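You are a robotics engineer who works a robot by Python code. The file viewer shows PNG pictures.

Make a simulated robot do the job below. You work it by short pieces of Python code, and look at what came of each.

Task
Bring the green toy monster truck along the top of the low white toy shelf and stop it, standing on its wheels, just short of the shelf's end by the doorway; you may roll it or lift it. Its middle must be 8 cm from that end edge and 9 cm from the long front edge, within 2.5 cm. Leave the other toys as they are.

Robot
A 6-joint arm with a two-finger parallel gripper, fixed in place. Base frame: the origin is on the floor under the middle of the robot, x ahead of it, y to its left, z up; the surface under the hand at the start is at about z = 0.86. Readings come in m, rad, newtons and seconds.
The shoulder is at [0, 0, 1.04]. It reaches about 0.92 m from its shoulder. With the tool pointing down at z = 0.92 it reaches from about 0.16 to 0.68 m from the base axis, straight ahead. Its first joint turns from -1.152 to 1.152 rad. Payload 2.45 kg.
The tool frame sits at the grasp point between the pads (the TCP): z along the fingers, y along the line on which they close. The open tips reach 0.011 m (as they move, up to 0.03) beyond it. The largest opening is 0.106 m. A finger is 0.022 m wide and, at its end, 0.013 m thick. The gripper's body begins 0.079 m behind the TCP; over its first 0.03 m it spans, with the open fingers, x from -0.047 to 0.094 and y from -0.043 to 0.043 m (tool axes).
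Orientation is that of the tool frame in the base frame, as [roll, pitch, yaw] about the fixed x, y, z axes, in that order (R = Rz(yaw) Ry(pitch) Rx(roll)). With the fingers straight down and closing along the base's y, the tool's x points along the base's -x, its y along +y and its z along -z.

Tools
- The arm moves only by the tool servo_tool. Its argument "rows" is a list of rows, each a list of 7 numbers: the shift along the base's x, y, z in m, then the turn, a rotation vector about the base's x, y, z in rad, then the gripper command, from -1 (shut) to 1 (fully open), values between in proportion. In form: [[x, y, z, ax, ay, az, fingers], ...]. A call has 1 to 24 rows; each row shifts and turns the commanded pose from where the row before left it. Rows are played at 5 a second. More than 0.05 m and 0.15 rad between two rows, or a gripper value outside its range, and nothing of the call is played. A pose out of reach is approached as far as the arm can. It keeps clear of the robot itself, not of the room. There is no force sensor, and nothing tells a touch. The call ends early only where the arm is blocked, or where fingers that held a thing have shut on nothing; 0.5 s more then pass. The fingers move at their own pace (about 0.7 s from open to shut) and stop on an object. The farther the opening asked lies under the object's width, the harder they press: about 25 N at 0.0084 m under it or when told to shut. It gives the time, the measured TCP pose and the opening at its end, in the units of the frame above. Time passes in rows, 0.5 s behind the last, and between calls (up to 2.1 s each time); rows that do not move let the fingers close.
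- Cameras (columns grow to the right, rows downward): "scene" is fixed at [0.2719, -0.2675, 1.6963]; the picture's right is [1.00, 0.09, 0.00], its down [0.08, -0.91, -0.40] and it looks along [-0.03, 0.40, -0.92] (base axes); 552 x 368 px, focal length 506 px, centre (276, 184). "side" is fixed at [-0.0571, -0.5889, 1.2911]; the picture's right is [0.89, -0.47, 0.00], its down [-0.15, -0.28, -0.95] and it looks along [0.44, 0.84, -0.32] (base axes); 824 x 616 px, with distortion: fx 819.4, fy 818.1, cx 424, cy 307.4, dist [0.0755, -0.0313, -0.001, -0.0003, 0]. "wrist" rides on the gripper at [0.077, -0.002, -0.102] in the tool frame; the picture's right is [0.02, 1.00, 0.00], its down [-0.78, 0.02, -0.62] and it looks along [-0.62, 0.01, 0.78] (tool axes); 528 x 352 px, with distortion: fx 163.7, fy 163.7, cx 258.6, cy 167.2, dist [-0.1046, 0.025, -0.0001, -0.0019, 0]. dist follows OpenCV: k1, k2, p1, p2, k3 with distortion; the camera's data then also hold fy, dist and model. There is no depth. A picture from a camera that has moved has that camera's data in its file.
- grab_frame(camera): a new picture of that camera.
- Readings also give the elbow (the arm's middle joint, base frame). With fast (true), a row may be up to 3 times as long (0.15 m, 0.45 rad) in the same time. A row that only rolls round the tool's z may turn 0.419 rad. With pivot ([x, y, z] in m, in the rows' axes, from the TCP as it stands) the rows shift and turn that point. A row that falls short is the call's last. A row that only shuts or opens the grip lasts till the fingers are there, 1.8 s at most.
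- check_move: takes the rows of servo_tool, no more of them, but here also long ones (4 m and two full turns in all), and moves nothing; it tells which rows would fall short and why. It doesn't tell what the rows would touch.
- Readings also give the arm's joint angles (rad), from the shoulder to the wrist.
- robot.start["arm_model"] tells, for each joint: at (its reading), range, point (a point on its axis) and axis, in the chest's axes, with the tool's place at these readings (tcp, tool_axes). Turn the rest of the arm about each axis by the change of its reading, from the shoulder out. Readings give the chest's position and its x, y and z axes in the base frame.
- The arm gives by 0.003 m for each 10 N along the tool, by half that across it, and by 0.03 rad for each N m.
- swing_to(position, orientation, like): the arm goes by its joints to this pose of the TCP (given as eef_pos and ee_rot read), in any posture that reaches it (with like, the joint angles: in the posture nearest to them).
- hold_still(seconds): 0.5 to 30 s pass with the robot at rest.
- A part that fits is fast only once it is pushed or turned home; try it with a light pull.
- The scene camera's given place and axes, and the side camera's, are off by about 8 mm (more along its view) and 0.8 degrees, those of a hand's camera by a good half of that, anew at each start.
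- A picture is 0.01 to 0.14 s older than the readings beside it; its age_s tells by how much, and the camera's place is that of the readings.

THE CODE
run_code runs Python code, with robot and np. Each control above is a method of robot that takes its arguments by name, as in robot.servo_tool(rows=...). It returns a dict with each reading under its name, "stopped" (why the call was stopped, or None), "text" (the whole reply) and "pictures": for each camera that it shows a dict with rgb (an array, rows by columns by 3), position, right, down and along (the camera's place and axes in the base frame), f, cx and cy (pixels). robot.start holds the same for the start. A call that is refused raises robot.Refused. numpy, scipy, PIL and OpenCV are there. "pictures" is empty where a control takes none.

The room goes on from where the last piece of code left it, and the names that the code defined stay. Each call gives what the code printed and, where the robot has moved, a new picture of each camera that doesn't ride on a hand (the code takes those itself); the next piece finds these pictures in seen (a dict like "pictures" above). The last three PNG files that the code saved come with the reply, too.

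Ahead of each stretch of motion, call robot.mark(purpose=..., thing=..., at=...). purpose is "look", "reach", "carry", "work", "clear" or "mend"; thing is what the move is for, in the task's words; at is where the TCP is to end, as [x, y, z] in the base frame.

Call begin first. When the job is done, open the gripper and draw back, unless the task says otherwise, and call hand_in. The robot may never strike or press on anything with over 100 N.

Request:
begin()

```text
The code runs in /workdir/runs/start0.
clock: 0.0
eef_pos: [0.389, 0.0453, 1.1766]
ee_rot: [3.141, -0.001, -3.141]
finger_gap: 0.1061
joint angles: [-0.117, 0.028, 0.0, 1.393, 0.0, 1.571, 0.117]
elbow: [0.0118, -0.0008, 1.3502]
chest position: [-0.0002, 0.0002, 1.0394]
chest axes: [[1.0, 0.0, 0.0], [0.0, 1.0, 0.0], [0.0, 0.0, 1.0]]
at 0 s; pictures: scene, side
```

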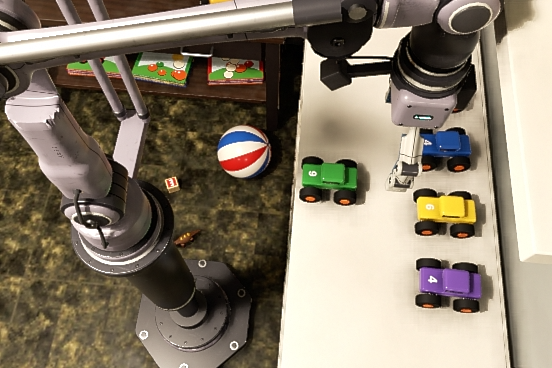

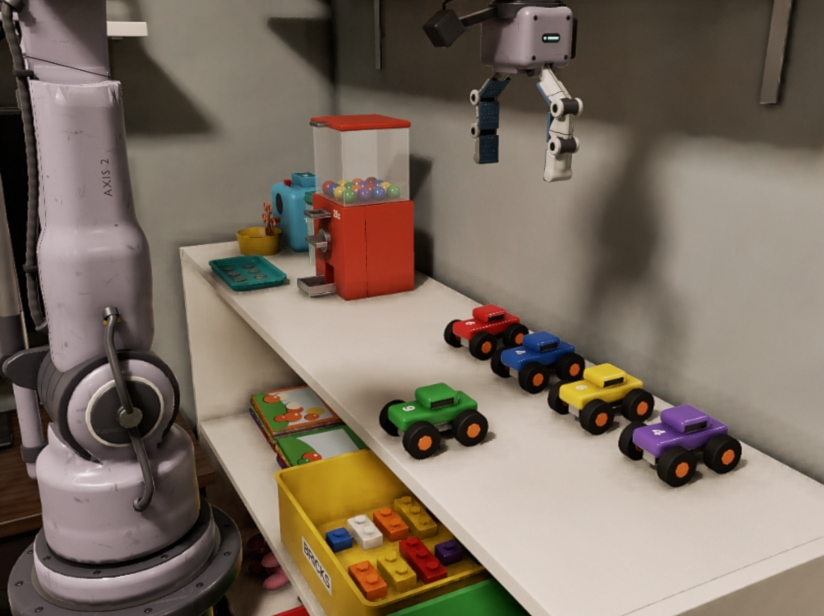

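```python
from PIL import Image
import cv2
s=robot.start
print({k:v for k,v in s.items() if k not in('pictures',)})
for c,p in s['pictures'].items():
    print(c,{k:v for k,v in p.items() if k!='rgb'})
w=robot.grab_frame(camera='wrist')
print(w['text'])
pw=w['pictures']['wrist']
print({k:v for k,v in pw.items() if k!='rgb'})
def save(p,name,sc=2):
    im=Image.fromarray(np.asarray(p['rgb']).astype(np.uint8))
    im.resize((im.width*sc,im.height*sc),Image.LANCZOS).save(name)
save(s['pictures']['scene'],'scene.png',3);save(s['pictures']['side'],'side.png',2);save(pw,'wrist.png',3)
```

```text
{'stopped': None, 'text': 'clock: 0.0\neef_pos: [0.389, 0.0453, 1.1766]\nee_rot: [3.141, -0.001, -3.141]\nfinger_gap: 0.1061\njoint angles: [-0.117, 0.028, 0.0, 1.393, 0.0, 1.571, 0.117]\nelbow: [0.0118, -0.0008, 1.3502]\nchest position: [-0.0002, 0.0002, 1.0394]\nchest axes: [[1.0, 0.0, 0.0], [0.0, 1.0, 0.0], [0.0, 0.0, 1.0]]', 'clock': 0.0, 'eef_pos': [0.389, 0.0453, 1.1766], 'ee_rot': [3.141, -0.001, -3.141], 'finger_gap': 0.1061, 'joint angles': [-0.117, 0.028, 0.0, 1.393, 0.0, 1.571, 0.117], 'elbow': [0.0118, -0.0008, 1.3502], 'chest position': [-0.0002, 0.0002, 1.0394], 'chest axes': [[1.0, 0.0, 0.0], [0.0, 1.0, 0.0], [0.0, 0.0, 1.0]], 'arm_model': {'at': [-0.11606, 0.02758, 0.0, 1.39295, 0.0, 1.57062, 0.11606], 'range': [[-1.11701, 1.11701], [-0.90757, 1.46608], [0.0, 0.0], [0.48869, 2.9147], [-2.86234, 2.86234], [-2.00713, 2.00713], [-3.00197, 3.00197]], 'point': [[0.0, 0.0, -0.115], [0.0, 0.0, 0.0], [0.0026, 0.0003, 0.0936], [0.0085, 0.001, 0.3119], [0.2901, 0.0338, 0.3628], [0.3894, 0.0454, 0.3628], [0.3894, 0.0454, 0.2988]], 'axis': [[0.0, 0.0, -1.0], [0.0, 0.0, 0.0], [0.0, 0.0, 0.0], [0.0, 0.0, 0.0], [0.9933, 0.1159, 0.0], [-0.1159, 0.9933, 0.0], [0.0002, 0.0, -1.0]], 'slides':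 [False, False, False, False, False, False, False], 'tcp': [0.3895, 0.0454, 0.1368], 'tool_axes': [[-1.0, -0.0001, -0.0002], [0.0, 1.0, 0.0], [0.0002, 0.0, -1.0]]}}
scene {'position': array([ 0.2719, -0.2675,  1.6963]), 'right': array([0.9963, 0.0864, 0.    ]), 'down': array([ 0.0793, -0.9136, -0.3988]), 'along': array([-0.0345,  0.3973, -0.917 ]), 'f': 505.5, 'cx': 276.0, 'cy': 184.0, 'age_s': 0.114}
wrist {'position': array([0.3122, 0.0439, 1.279 ]), 'right': array([-2.230e-02,  9.998e-01, -1.000e-04]), 'down': array([0.7822, 0.0175, 0.6228]), 'along': array([ 0.6227,  0.0138, -0.7823]), 'f': 163.7, 'cx': 258.6, 'cy': 167.2, 'fy': 163.7, 'dist': array([-1.046e-01,  2.500e-02, -1.000e-04, -1.900e-03,  0.000e+00]), 'model': 'radial', 'age_s': 0.047}
side {'position': array([-0.0571, -0.5889,  1.2911]), 'right': array([ 0.885 , -0.4656,  0.    ]), 'down': array([-0.1484, -0.282 , -0.9479]), 'along': array([ 0.4413,  0.8389, -0.3187]), 'f': 819.4, 'cx': 424.0, 'cy': 307.4, 'fy': 818.1, 'dist': array([ 0.0755, -0.0313, -0.001 , -0.0003,  0.    ]), 'model': 'radial', 'age_s': 0.088}
taken
{'position': array([0.3122, 0.0439, 1.279 ]), 'right': array([-2.230e-02,  9.998e-01, -1.000e-04]), 'down': array([0.7822, 0.0175, 0.6228]), 'along': array([ 0.6227,  0.0138, -0.7823]), 'f': 163.7, 'cx': 258.6, 'cy': 167.2, 'fy': 163.7, 'dist': array([-1.046e-01,  2.500e-02, -1.000e-04, -1.900e-03,  0.000e+00]), 'model': 'radial', 'age_s': 0.047}
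at 0 s; pictures: scene.png, side.png, wrist.png
```

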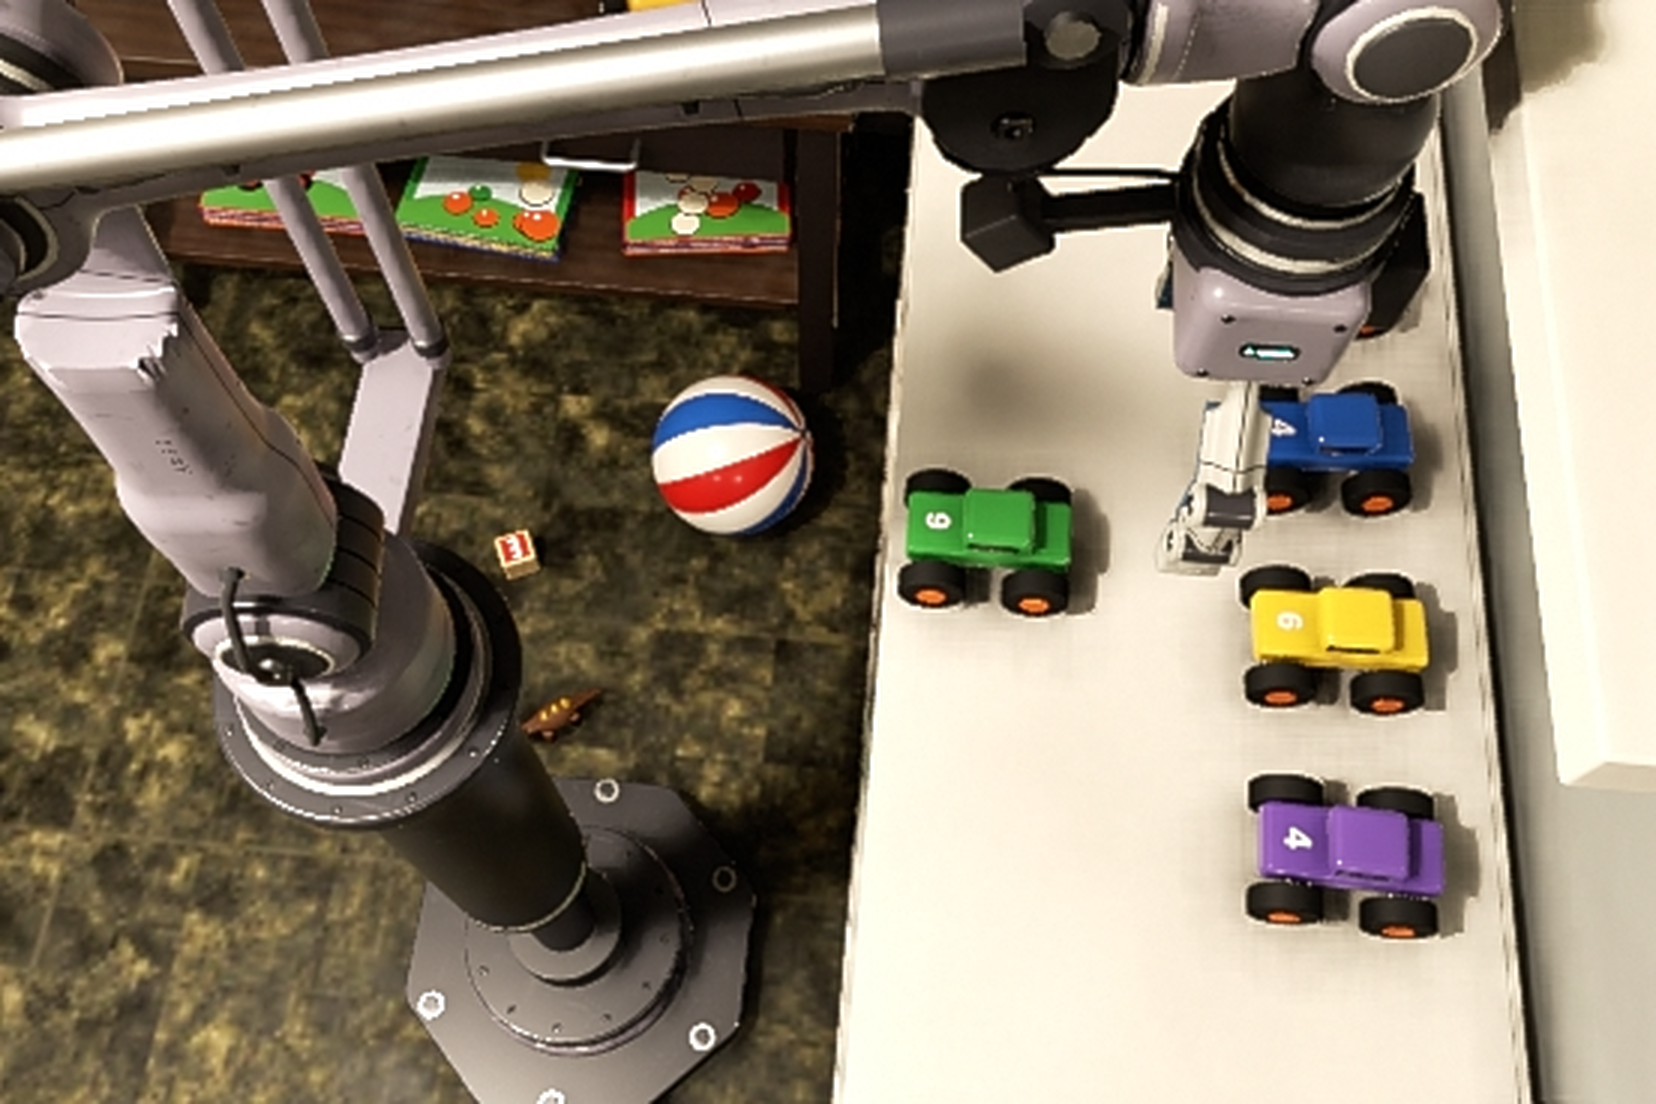

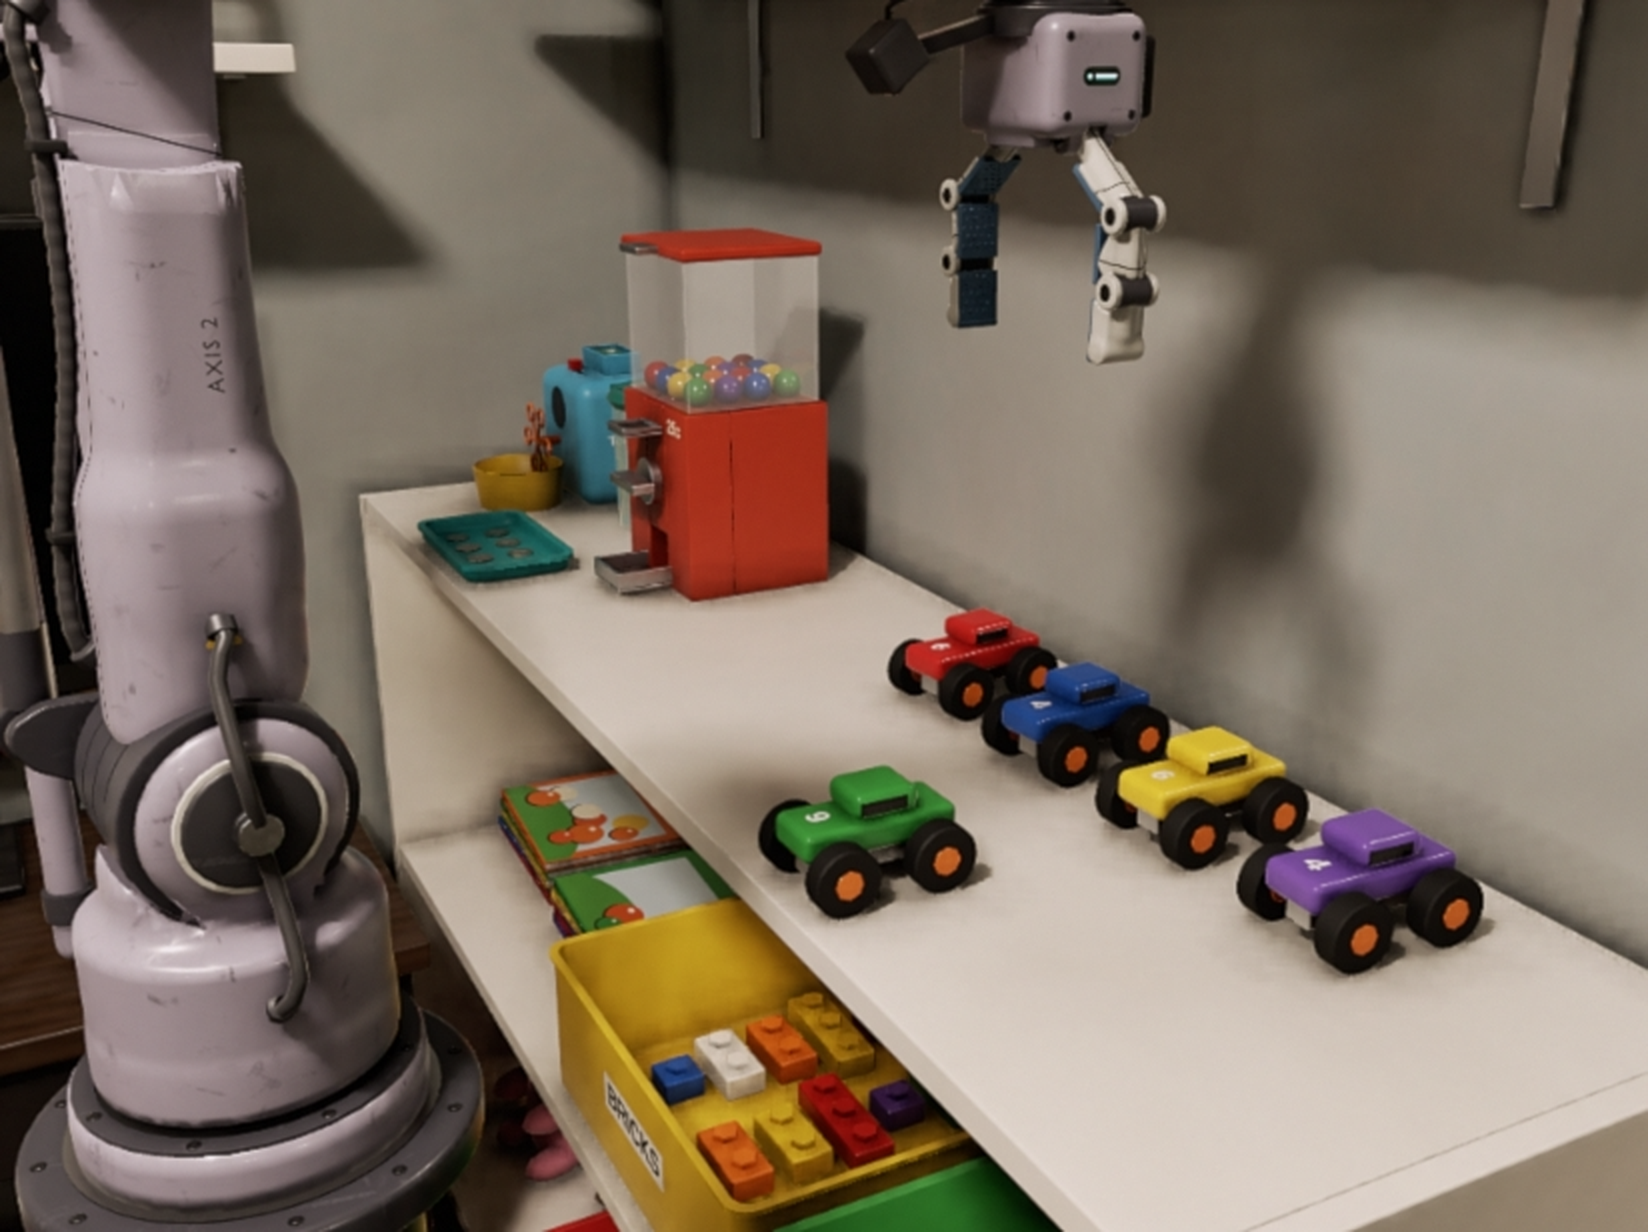

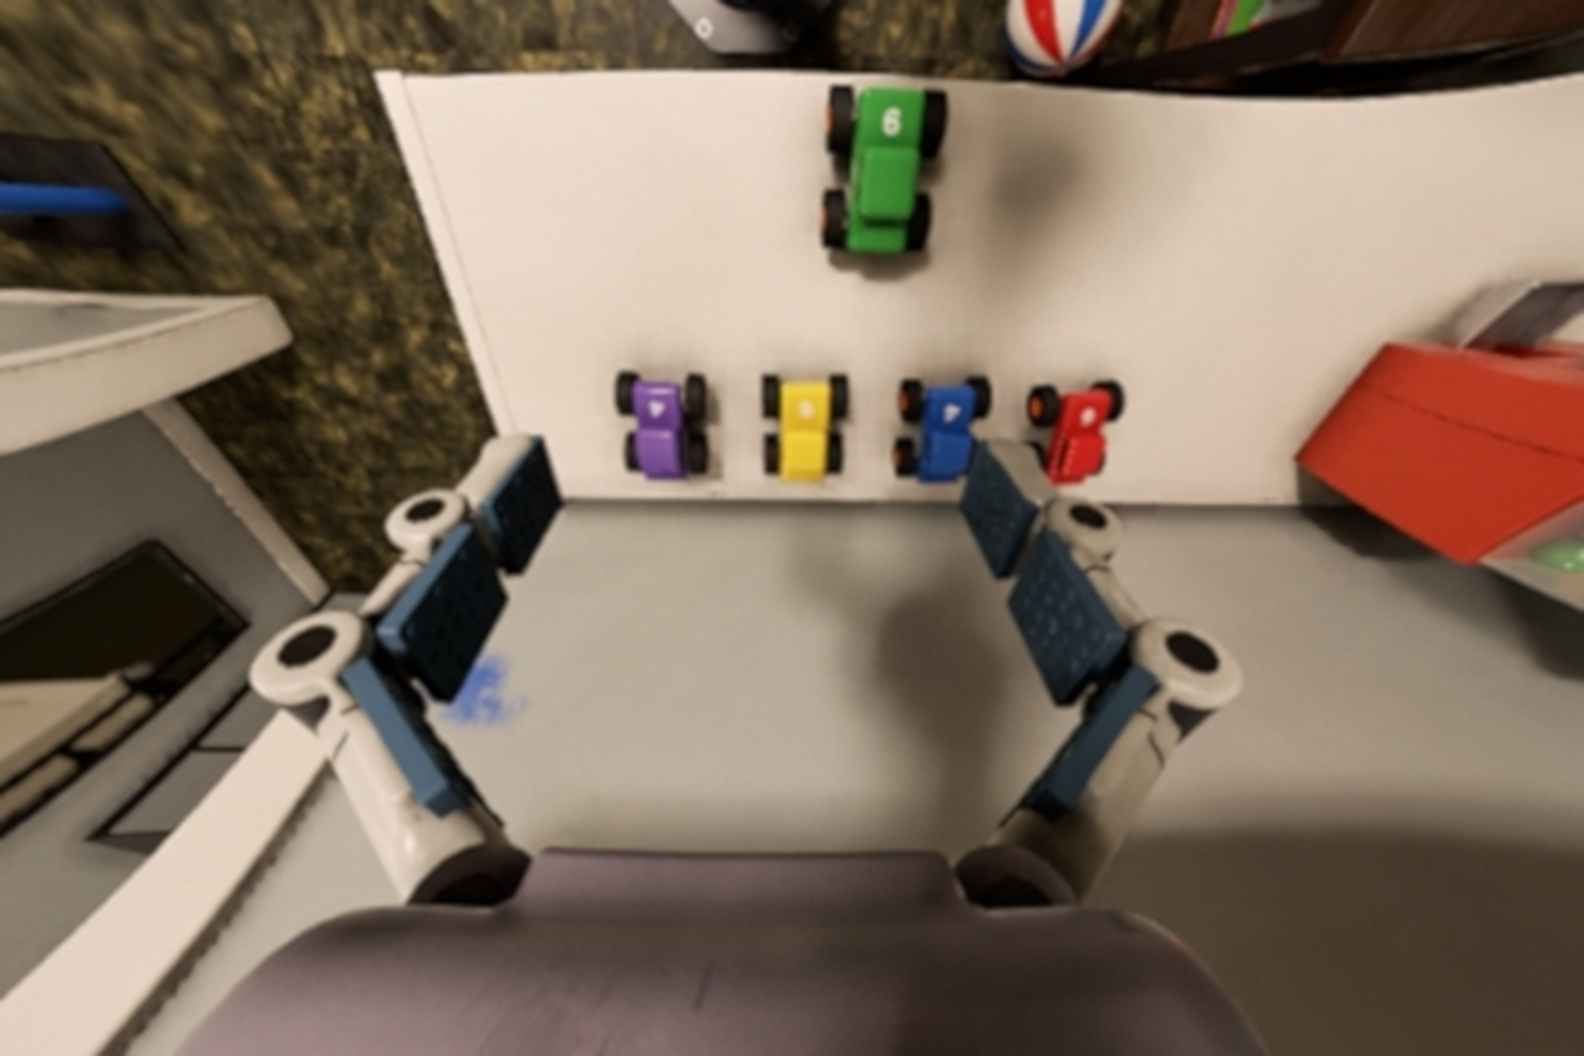

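```python
P0={c:s['pictures'][c] for c in s['pictures']}
def KD(p):
    K=np.array([[p['f'],0,p['cx']],[0,p.get('fy',p['f']),p['cy']],[0,0,1.]])
    return K,np.array(p.get('dist',np.zeros(5)),float)
def Rm(p): return np.stack([p['right'],p['down'],p['along']],1)
def ray(p,u,v):
    K,D=KD(p)
    x=cv2.undistortPointsIter(np.array([[[u,v]]],float),K,D,None,None,(3,200,1e-10))[0,0]
    d=Rm(p)@np.array([x[0],x[1],1]);return np.array(p['position']),d/np.linalg.norm(d)
def onz(p,u,v,z):
    o,d=ray(p,u,v);return o+d*(z-o[2])/d[2]
def proj(p,X):
    K,D=KD(p);X=np.atleast_2d(X).astype(float)
    Xc=(X-p['position'])@Rm(p)
    return cv2.projectPoints(Xc,np.zeros(3),np.zeros(3),K,D)[0][:,0]
def tri(*obs):
    A=np.zeros((3,3));b=np.zeros(3);rs=[ray(*o) for o in obs]
    for o,d in rs:
        M=np.eye(3)-np.outer(d,d);A+=M;b+=M@o
    X=np.linalg.solve(A,b)
    return X,[round(float(np.linalg.norm(np.cross(X-o,d))),4) for o,d in rs]
from PIL import ImageDraw
def crop(p,box,name,sc=10,step=10,pts=None):
    im=Image.fromarray(np.asarray(p['rgb']).astype(np.uint8)).crop(box)
    im=im.resize((im.width*sc,im.height*sc),Image.BICUBIC)
    d=ImageDraw.Draw(im)
    for u in range((box[0]//step+1)*step,box[2],step):
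        x=(u-box[0]+.5)*sc;d.line([(x,0),(x,10)],fill='cyan');d.text((x+2,10),str(u),fill='cyan')
    for v in range((box[1]//step+1)*step,box[3],step):
        y=(v-box[1]+.5)*sc;d.line([(0,y),(10,y)],fill='cyan');d.text((12,y-5),str(v),fill='cyan')
    if pts is not None:
        for u,v in pts:
            x=(u-box[0]+.5)*sc;y=(v-box[1]+.5)*sc;d.ellipse([x-2,y-2,x+2,y+2],fill='magenta')
    im.save(name)
crop(P0['scene'],(285,140,375,220),'a.png',12)
crop(P0['side'],(370,370,500,470),'b.png',9)
crop(P0['wrist'],(255,15,335,100),'c.png',12)
np.set_printoptions(precision=4,suppress=True)
for z in (0.86,):
    print('wrist',[onz(P0['wrist'],u/3-.33,v/3-.33,z) for u,v in [(375,72),(495,430),(800,70),(1200,95),(600,500),(1200,505)]])
    print('scene',[onz(P0['scene'],u/3-.33,v/3-.33,z) for u,v in [(833,1100),(915,120),(1530,1100),(1445,150)]])
    print('side',[onz(P0['side'],u/2-.25,v/2-.25,z) for u,v in [(361,496),(1100,1230),(1648,1103),(1325,1230),(1648,968)]])
```

```text
wrist [array([ 0.2755, -0.2307,  0.86  ]), array([ 0.5588, -0.2338,  0.86  ]), array([0.2748, 0.0592, 0.86  ]), array([0.2725, 0.3421, 0.86  ]), array([ 0.6464, -0.143 ,  0.86  ]), array([0.6382, 0.5538, 0.86  ])]
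scene [array([ 0.2693, -0.2139,  0.86  ]), array([0.2712, 0.4229, 0.86  ]), array([ 0.6303, -0.1826,  0.86  ]), array([0.6319, 0.4287, 0.86  ])]
side [array([0.2714, 1.1289, 0.86  ]), array([ 0.2772, -0.1629,  0.86  ]), array([ 0.5369, -0.203 ,  0.86  ]), array([ 0.3547, -0.2023,  0.86  ]), array([ 0.6348, -0.1278,  0.86  ])]
at 0 s; pictures: a.png, b.png, c.png
```

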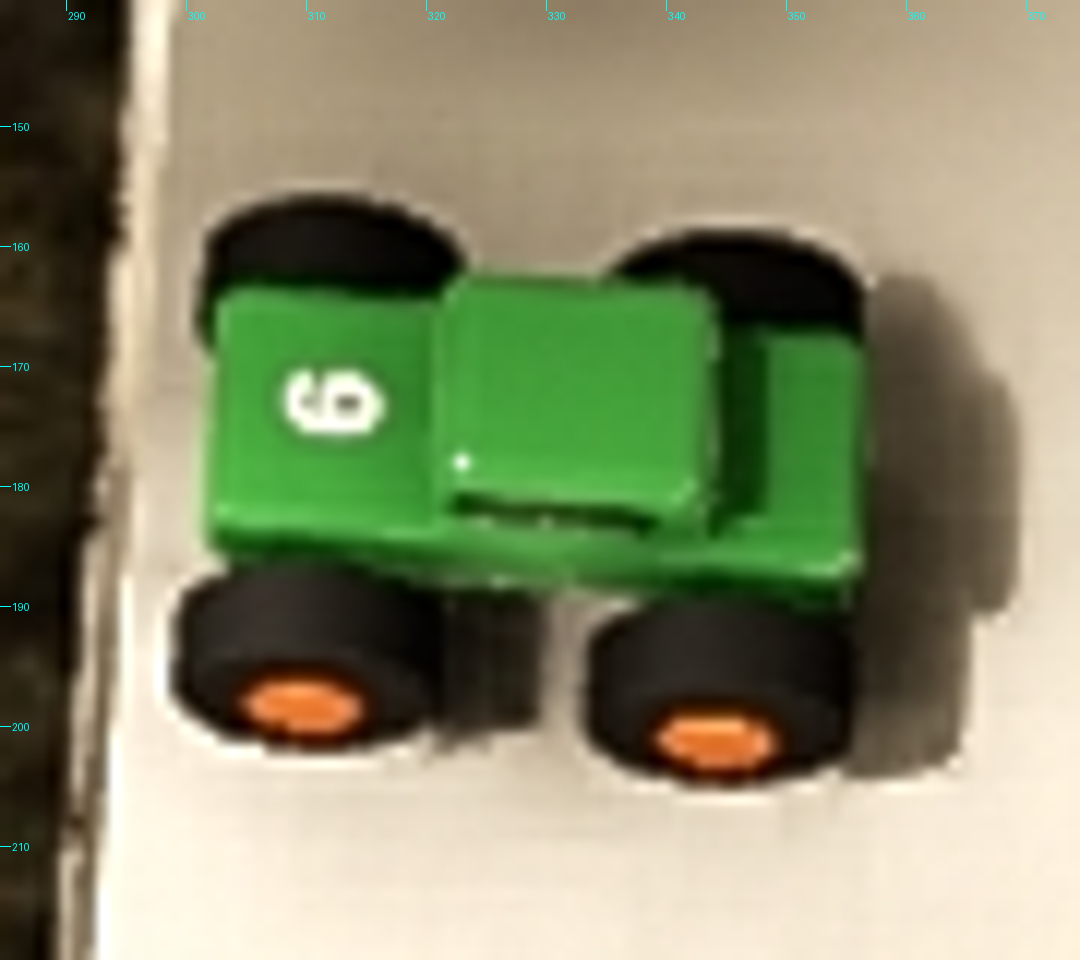

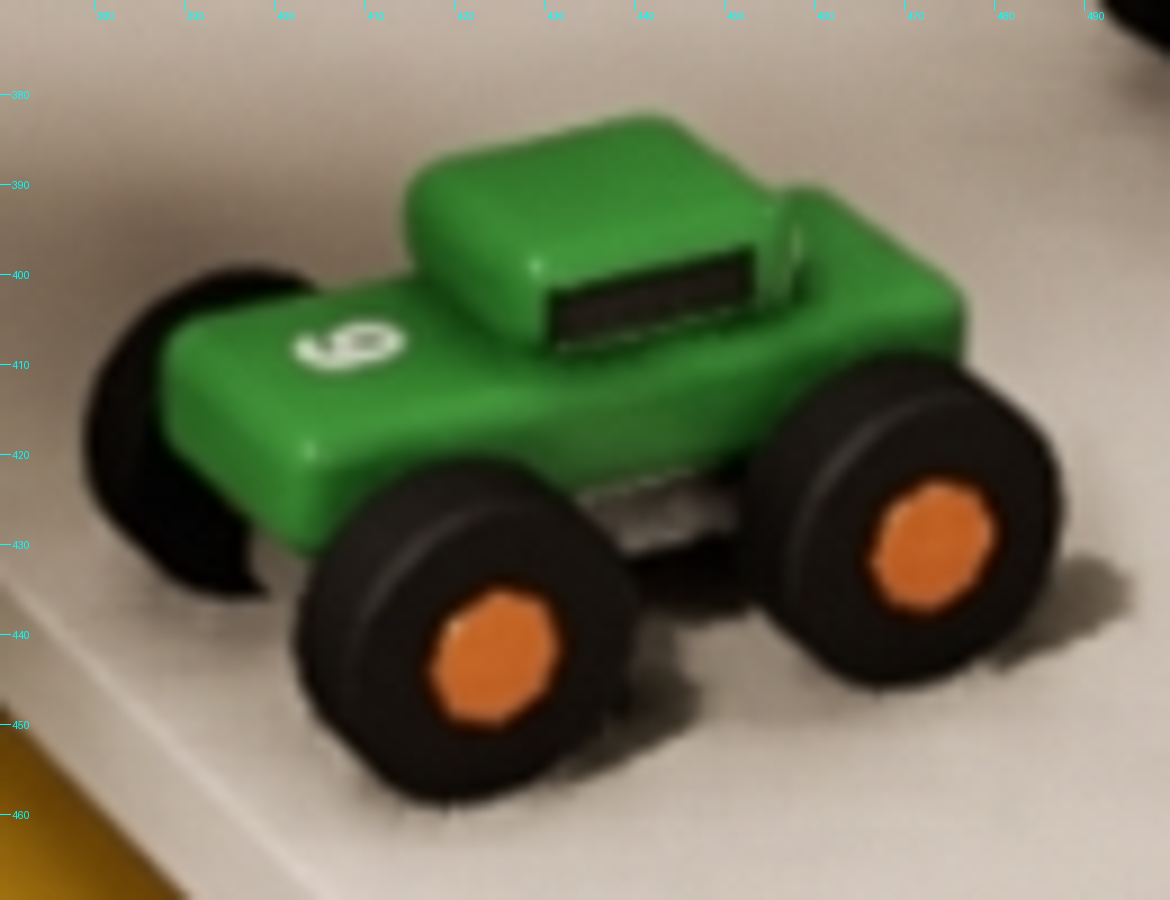

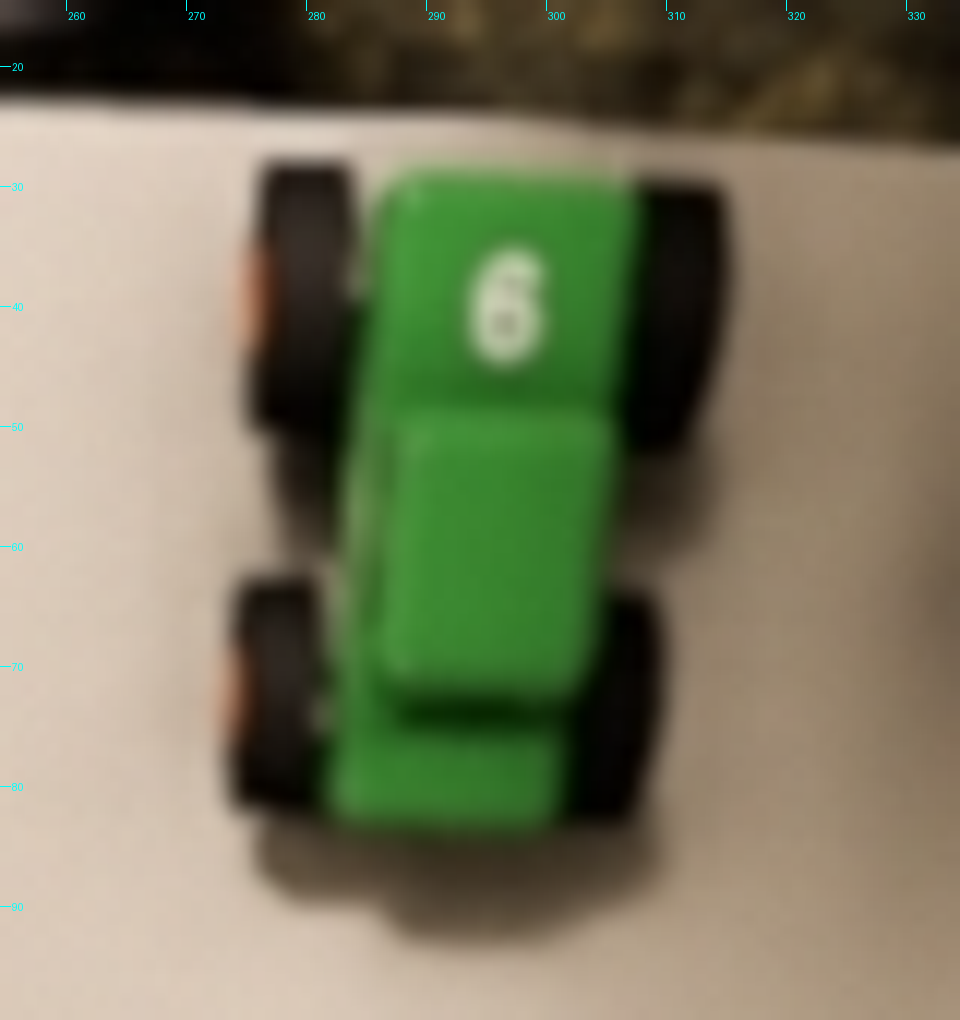

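```python
from scipy import ndimage as ni
for c in ('scene','side','wrist'):
    rgb=np.asarray(P0[c]['rgb']).astype(np.uint8);h=cv2.cvtColor(rgb,cv2.COLOR_RGB2HSV)
    m=(h[...,0]>6)&(h[...,0]<15)&(h[...,1]>150)&(h[...,2]>110)
    l,n=ni.label(m)
    print(c,[(round(ni.center_of_mass(l==i)[1],1),round(ni.center_of_mass(l==i)[0],1),int((l==i).sum())) for i in range(1,n+1) if (l==i).sum()>8])
crop(P0['scene'],(400,115,500,325),'a.png',6)
crop(P0['side'],(430,290,824,616),'b.png',4,20)
crop(P0['wrist'],(195,115,385,175),'c.png',8)
```

```text
scene [(np.float64(152.2), np.float64(67.3), 38), (np.float64(240.1), np.float64(69.1), 39), (np.float64(161.5), np.float64(72.3), 22), (np.float64(178.9), np.float64(74.7), 95), (np.float64(425.7), np.float64(167.0), 26), (np.float64(458.7), np.float64(167.6), 32), (np.float64(309.7), np.float64(198.4), 34), (np.float64(344.3), np.float64(201.5), 31), (np.float64(426.6), np.float64(232.1), 28), (np.float64(461.9), np.float64(234.6), 27), (np.float64(182.0), np.float64(239.7), 25), (np.float64(427.0), np.float64(305.7), 22), (np.float64(465.6), np.float64(310.5), 27)]
side [(np.float64(265.9), np.float64(217.9), 14), (np.float64(518.7), np.float64(337.9), 46), (np.float64(486.0), np.float64(346.7), 69), (np.float64(574.1), np.float64(369.1), 79), (np.float64(537.6), np.float64(379.1), 84), (np.float64(277.2), np.float64(390.3), 31), (np.float64(271.2), np.float64(398.5), 77), (np.float64(641.8), np.float64(407.8), 101), (np.float64(290.0), np.float64(415.4), 212), (np.float64(601.0), np.float64(419.0), 110), (np.float64(306.5), np.float64(421.4), 185), (np.float64(473.1), np.float64(430.1), 136), (np.float64(424.5), np.float64(442.5), 145), (np.float64(727.6), np.float64(456.5), 127), (np.float64(311.9), np.float64(456.2), 101), (np.float64(681.7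), np.float64(469.4), 139), (np.float64(390.9), np.float64(522.1), 625), (np.float64(400.0), np.float64(545.8), 26), (np.float64(425.2), np.float64(545.8), 21), (np.float64(369.2), np.float64(579.1), 798)]
wrist []
at 0 s; pictures: a.png, b.png, c.png
```

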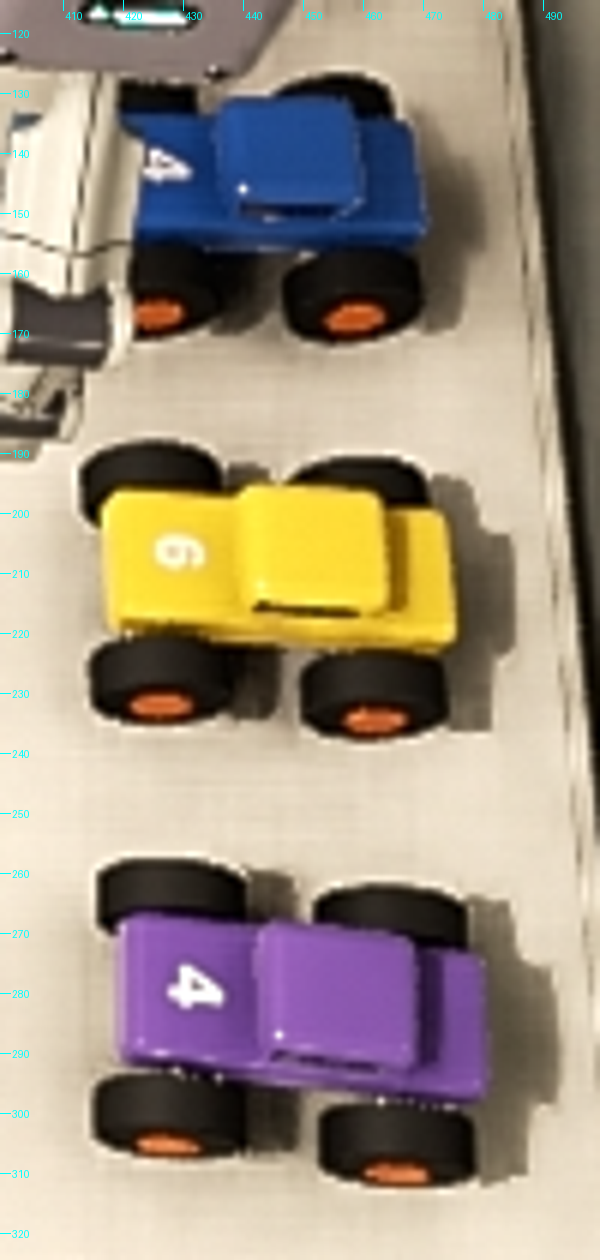

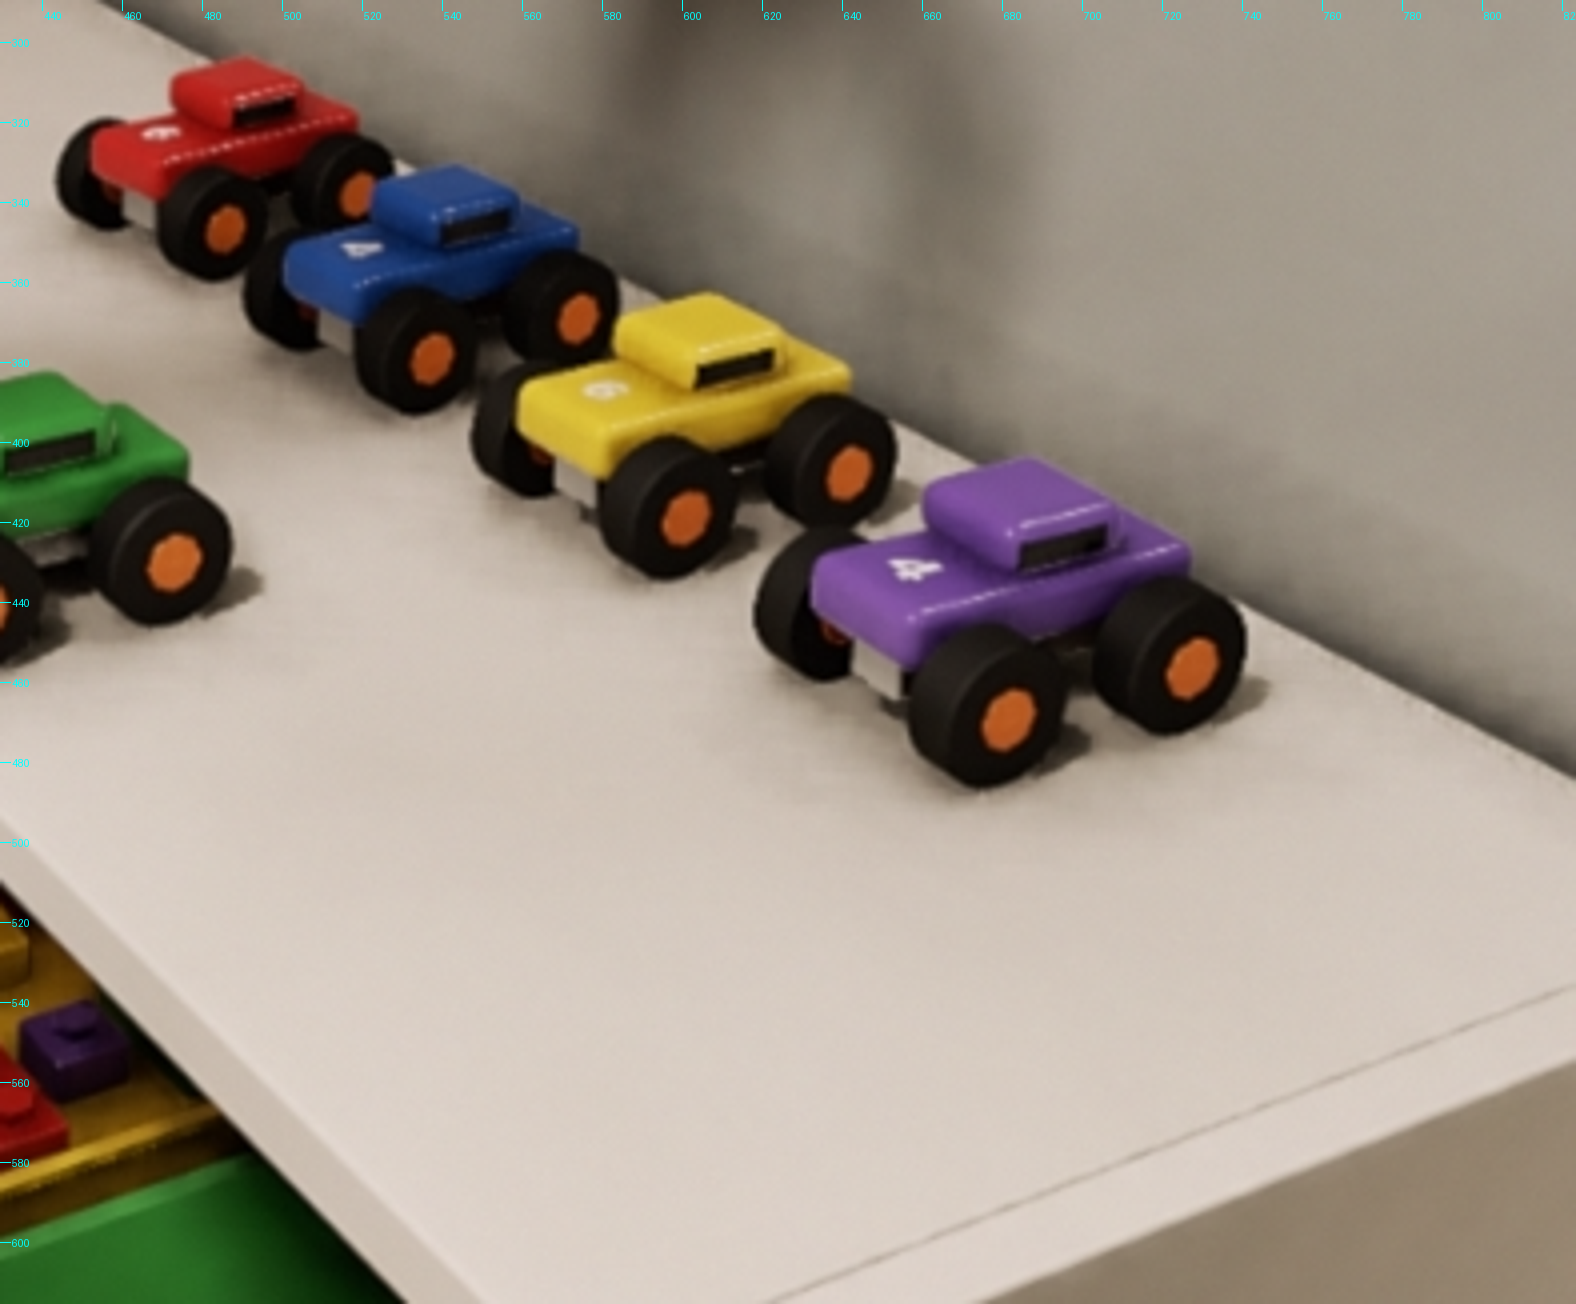

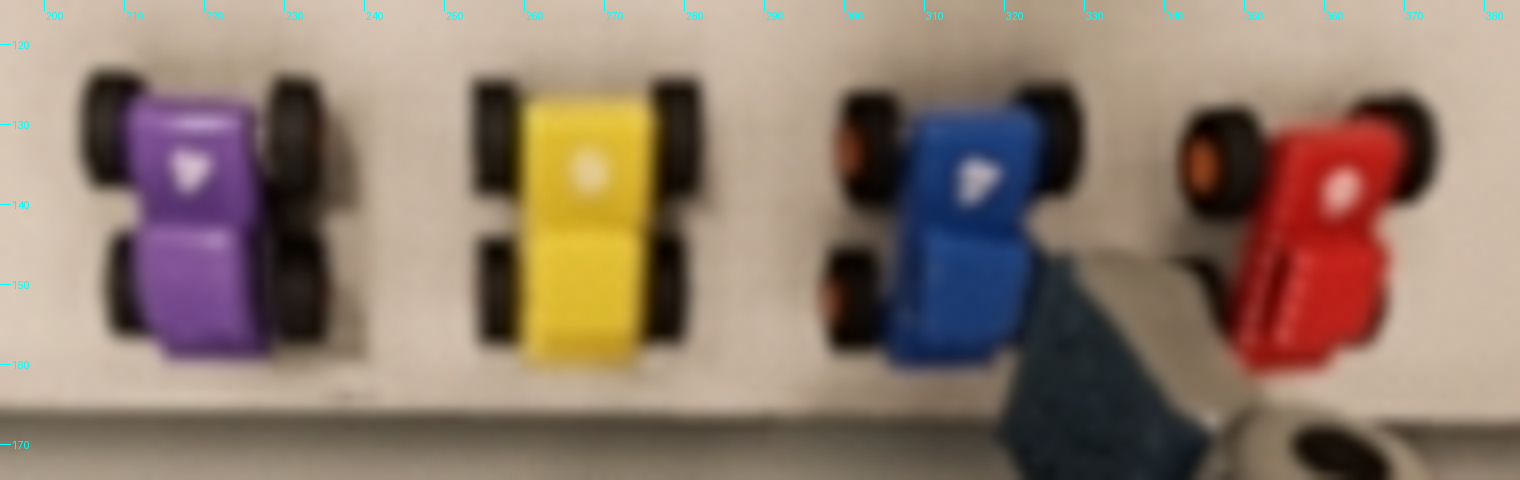

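```python
pts={
'gh1':dict(scene=(309.7,198.4),side=(424.5,442.5),wrist=(275.7,39.0)),
'gh2':dict(scene=(344.3,201.4),side=(473.1,430.1),wrist=(273.8,72.2)),
'bh1':dict(scene=(425.3,167.0),side=(537.6,379.1),wrist=(300.5,133.5)),
'bh2':dict(scene=(458.7,167.6),side=(574.1,369.1),wrist=(298.3,151.8)),
'yh1':dict(scene=(426.4,232.1),side=(601,419)),
'yh2':dict(scene=(461.9,234.6),side=(641.8,407.8)),
'ph1':dict(scene=(427.3,305.4),side=(681.7,469.4)),
'ph2':dict(scene=(465.6,310.2),side=(727.6,456.5)),
'rh1':dict(side=(486,346.7),wrist=(344.7,135.2)),
'gn':dict(scene=(312.3,173.0),side=(408.4,407.8),wrist=(296.7,40.0)),
'bn':dict(scene=(427.0,142.0),side=(520,351.4),wrist=(316.5,137.0)),
'yn':dict(scene=(429.3,206.4),side=(580.8,387),wrist=(268.2,136.0)),
'pn':dict(scene=(431.8,279.0),side=(658.3,431.7),wrist=(218.2,135.8)),
'rn':dict(side=(469.6,322.7),wrist=(362.1,138.3)),
}
for k,o in pts.items():
    print(k,*tri(*[(P0[c],*uv) for c,uv in o.items()]))
crop(P0['scene'],(370,80,470,200),'a.png',9)
crop(P0['side'],(455,0,600,200),'b.png',6,10)
crop(P0['wrist'],(110,10,200,160),'c.png',8)
```

```text
gh1 [0.2994 0.0725 0.8879] [0.0111, 0.0082, 0.0058]
gh2 [0.359  0.0727 0.888 ] [0.0118, 0.0091, 0.0062]
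bh1 [0.4996 0.1521 0.8896] [0.0135, 0.0101, 0.0082]
bh2 [0.5572 0.1556 0.8904] [0.0138, 0.0101, 0.0076]
yh1 [0.4897 0.0212 0.8965] [0.0107, 0.0107]
yh2 [0.5477 0.0223 0.8967] [0.0112, 0.0112]
ph1 [ 0.4868 -0.0992  0.8982] [0.011, 0.011]
ph2 [ 0.5454 -0.1008  0.8981] [0.0118, 0.0118]
rh1 [0.5026 0.285  0.8878] [0.0046, 0.0046]
gn [0.2999 0.1096 0.9116] [0.0106, 0.0081, 0.0056]
bn [0.4964 0.1877 0.9142] [0.0125, 0.0095, 0.0073]
yn [0.4972 0.067  0.9132] [0.013, 0.0106, 0.0074]
pn [ 0.4975 -0.0557  0.9142] [0.0126, 0.0116, 0.0077]
rn [0.4981 0.3222 0.9111] [0.0043, 0.0043]
at 0 s; pictures: a.png, b.png, c.png
```

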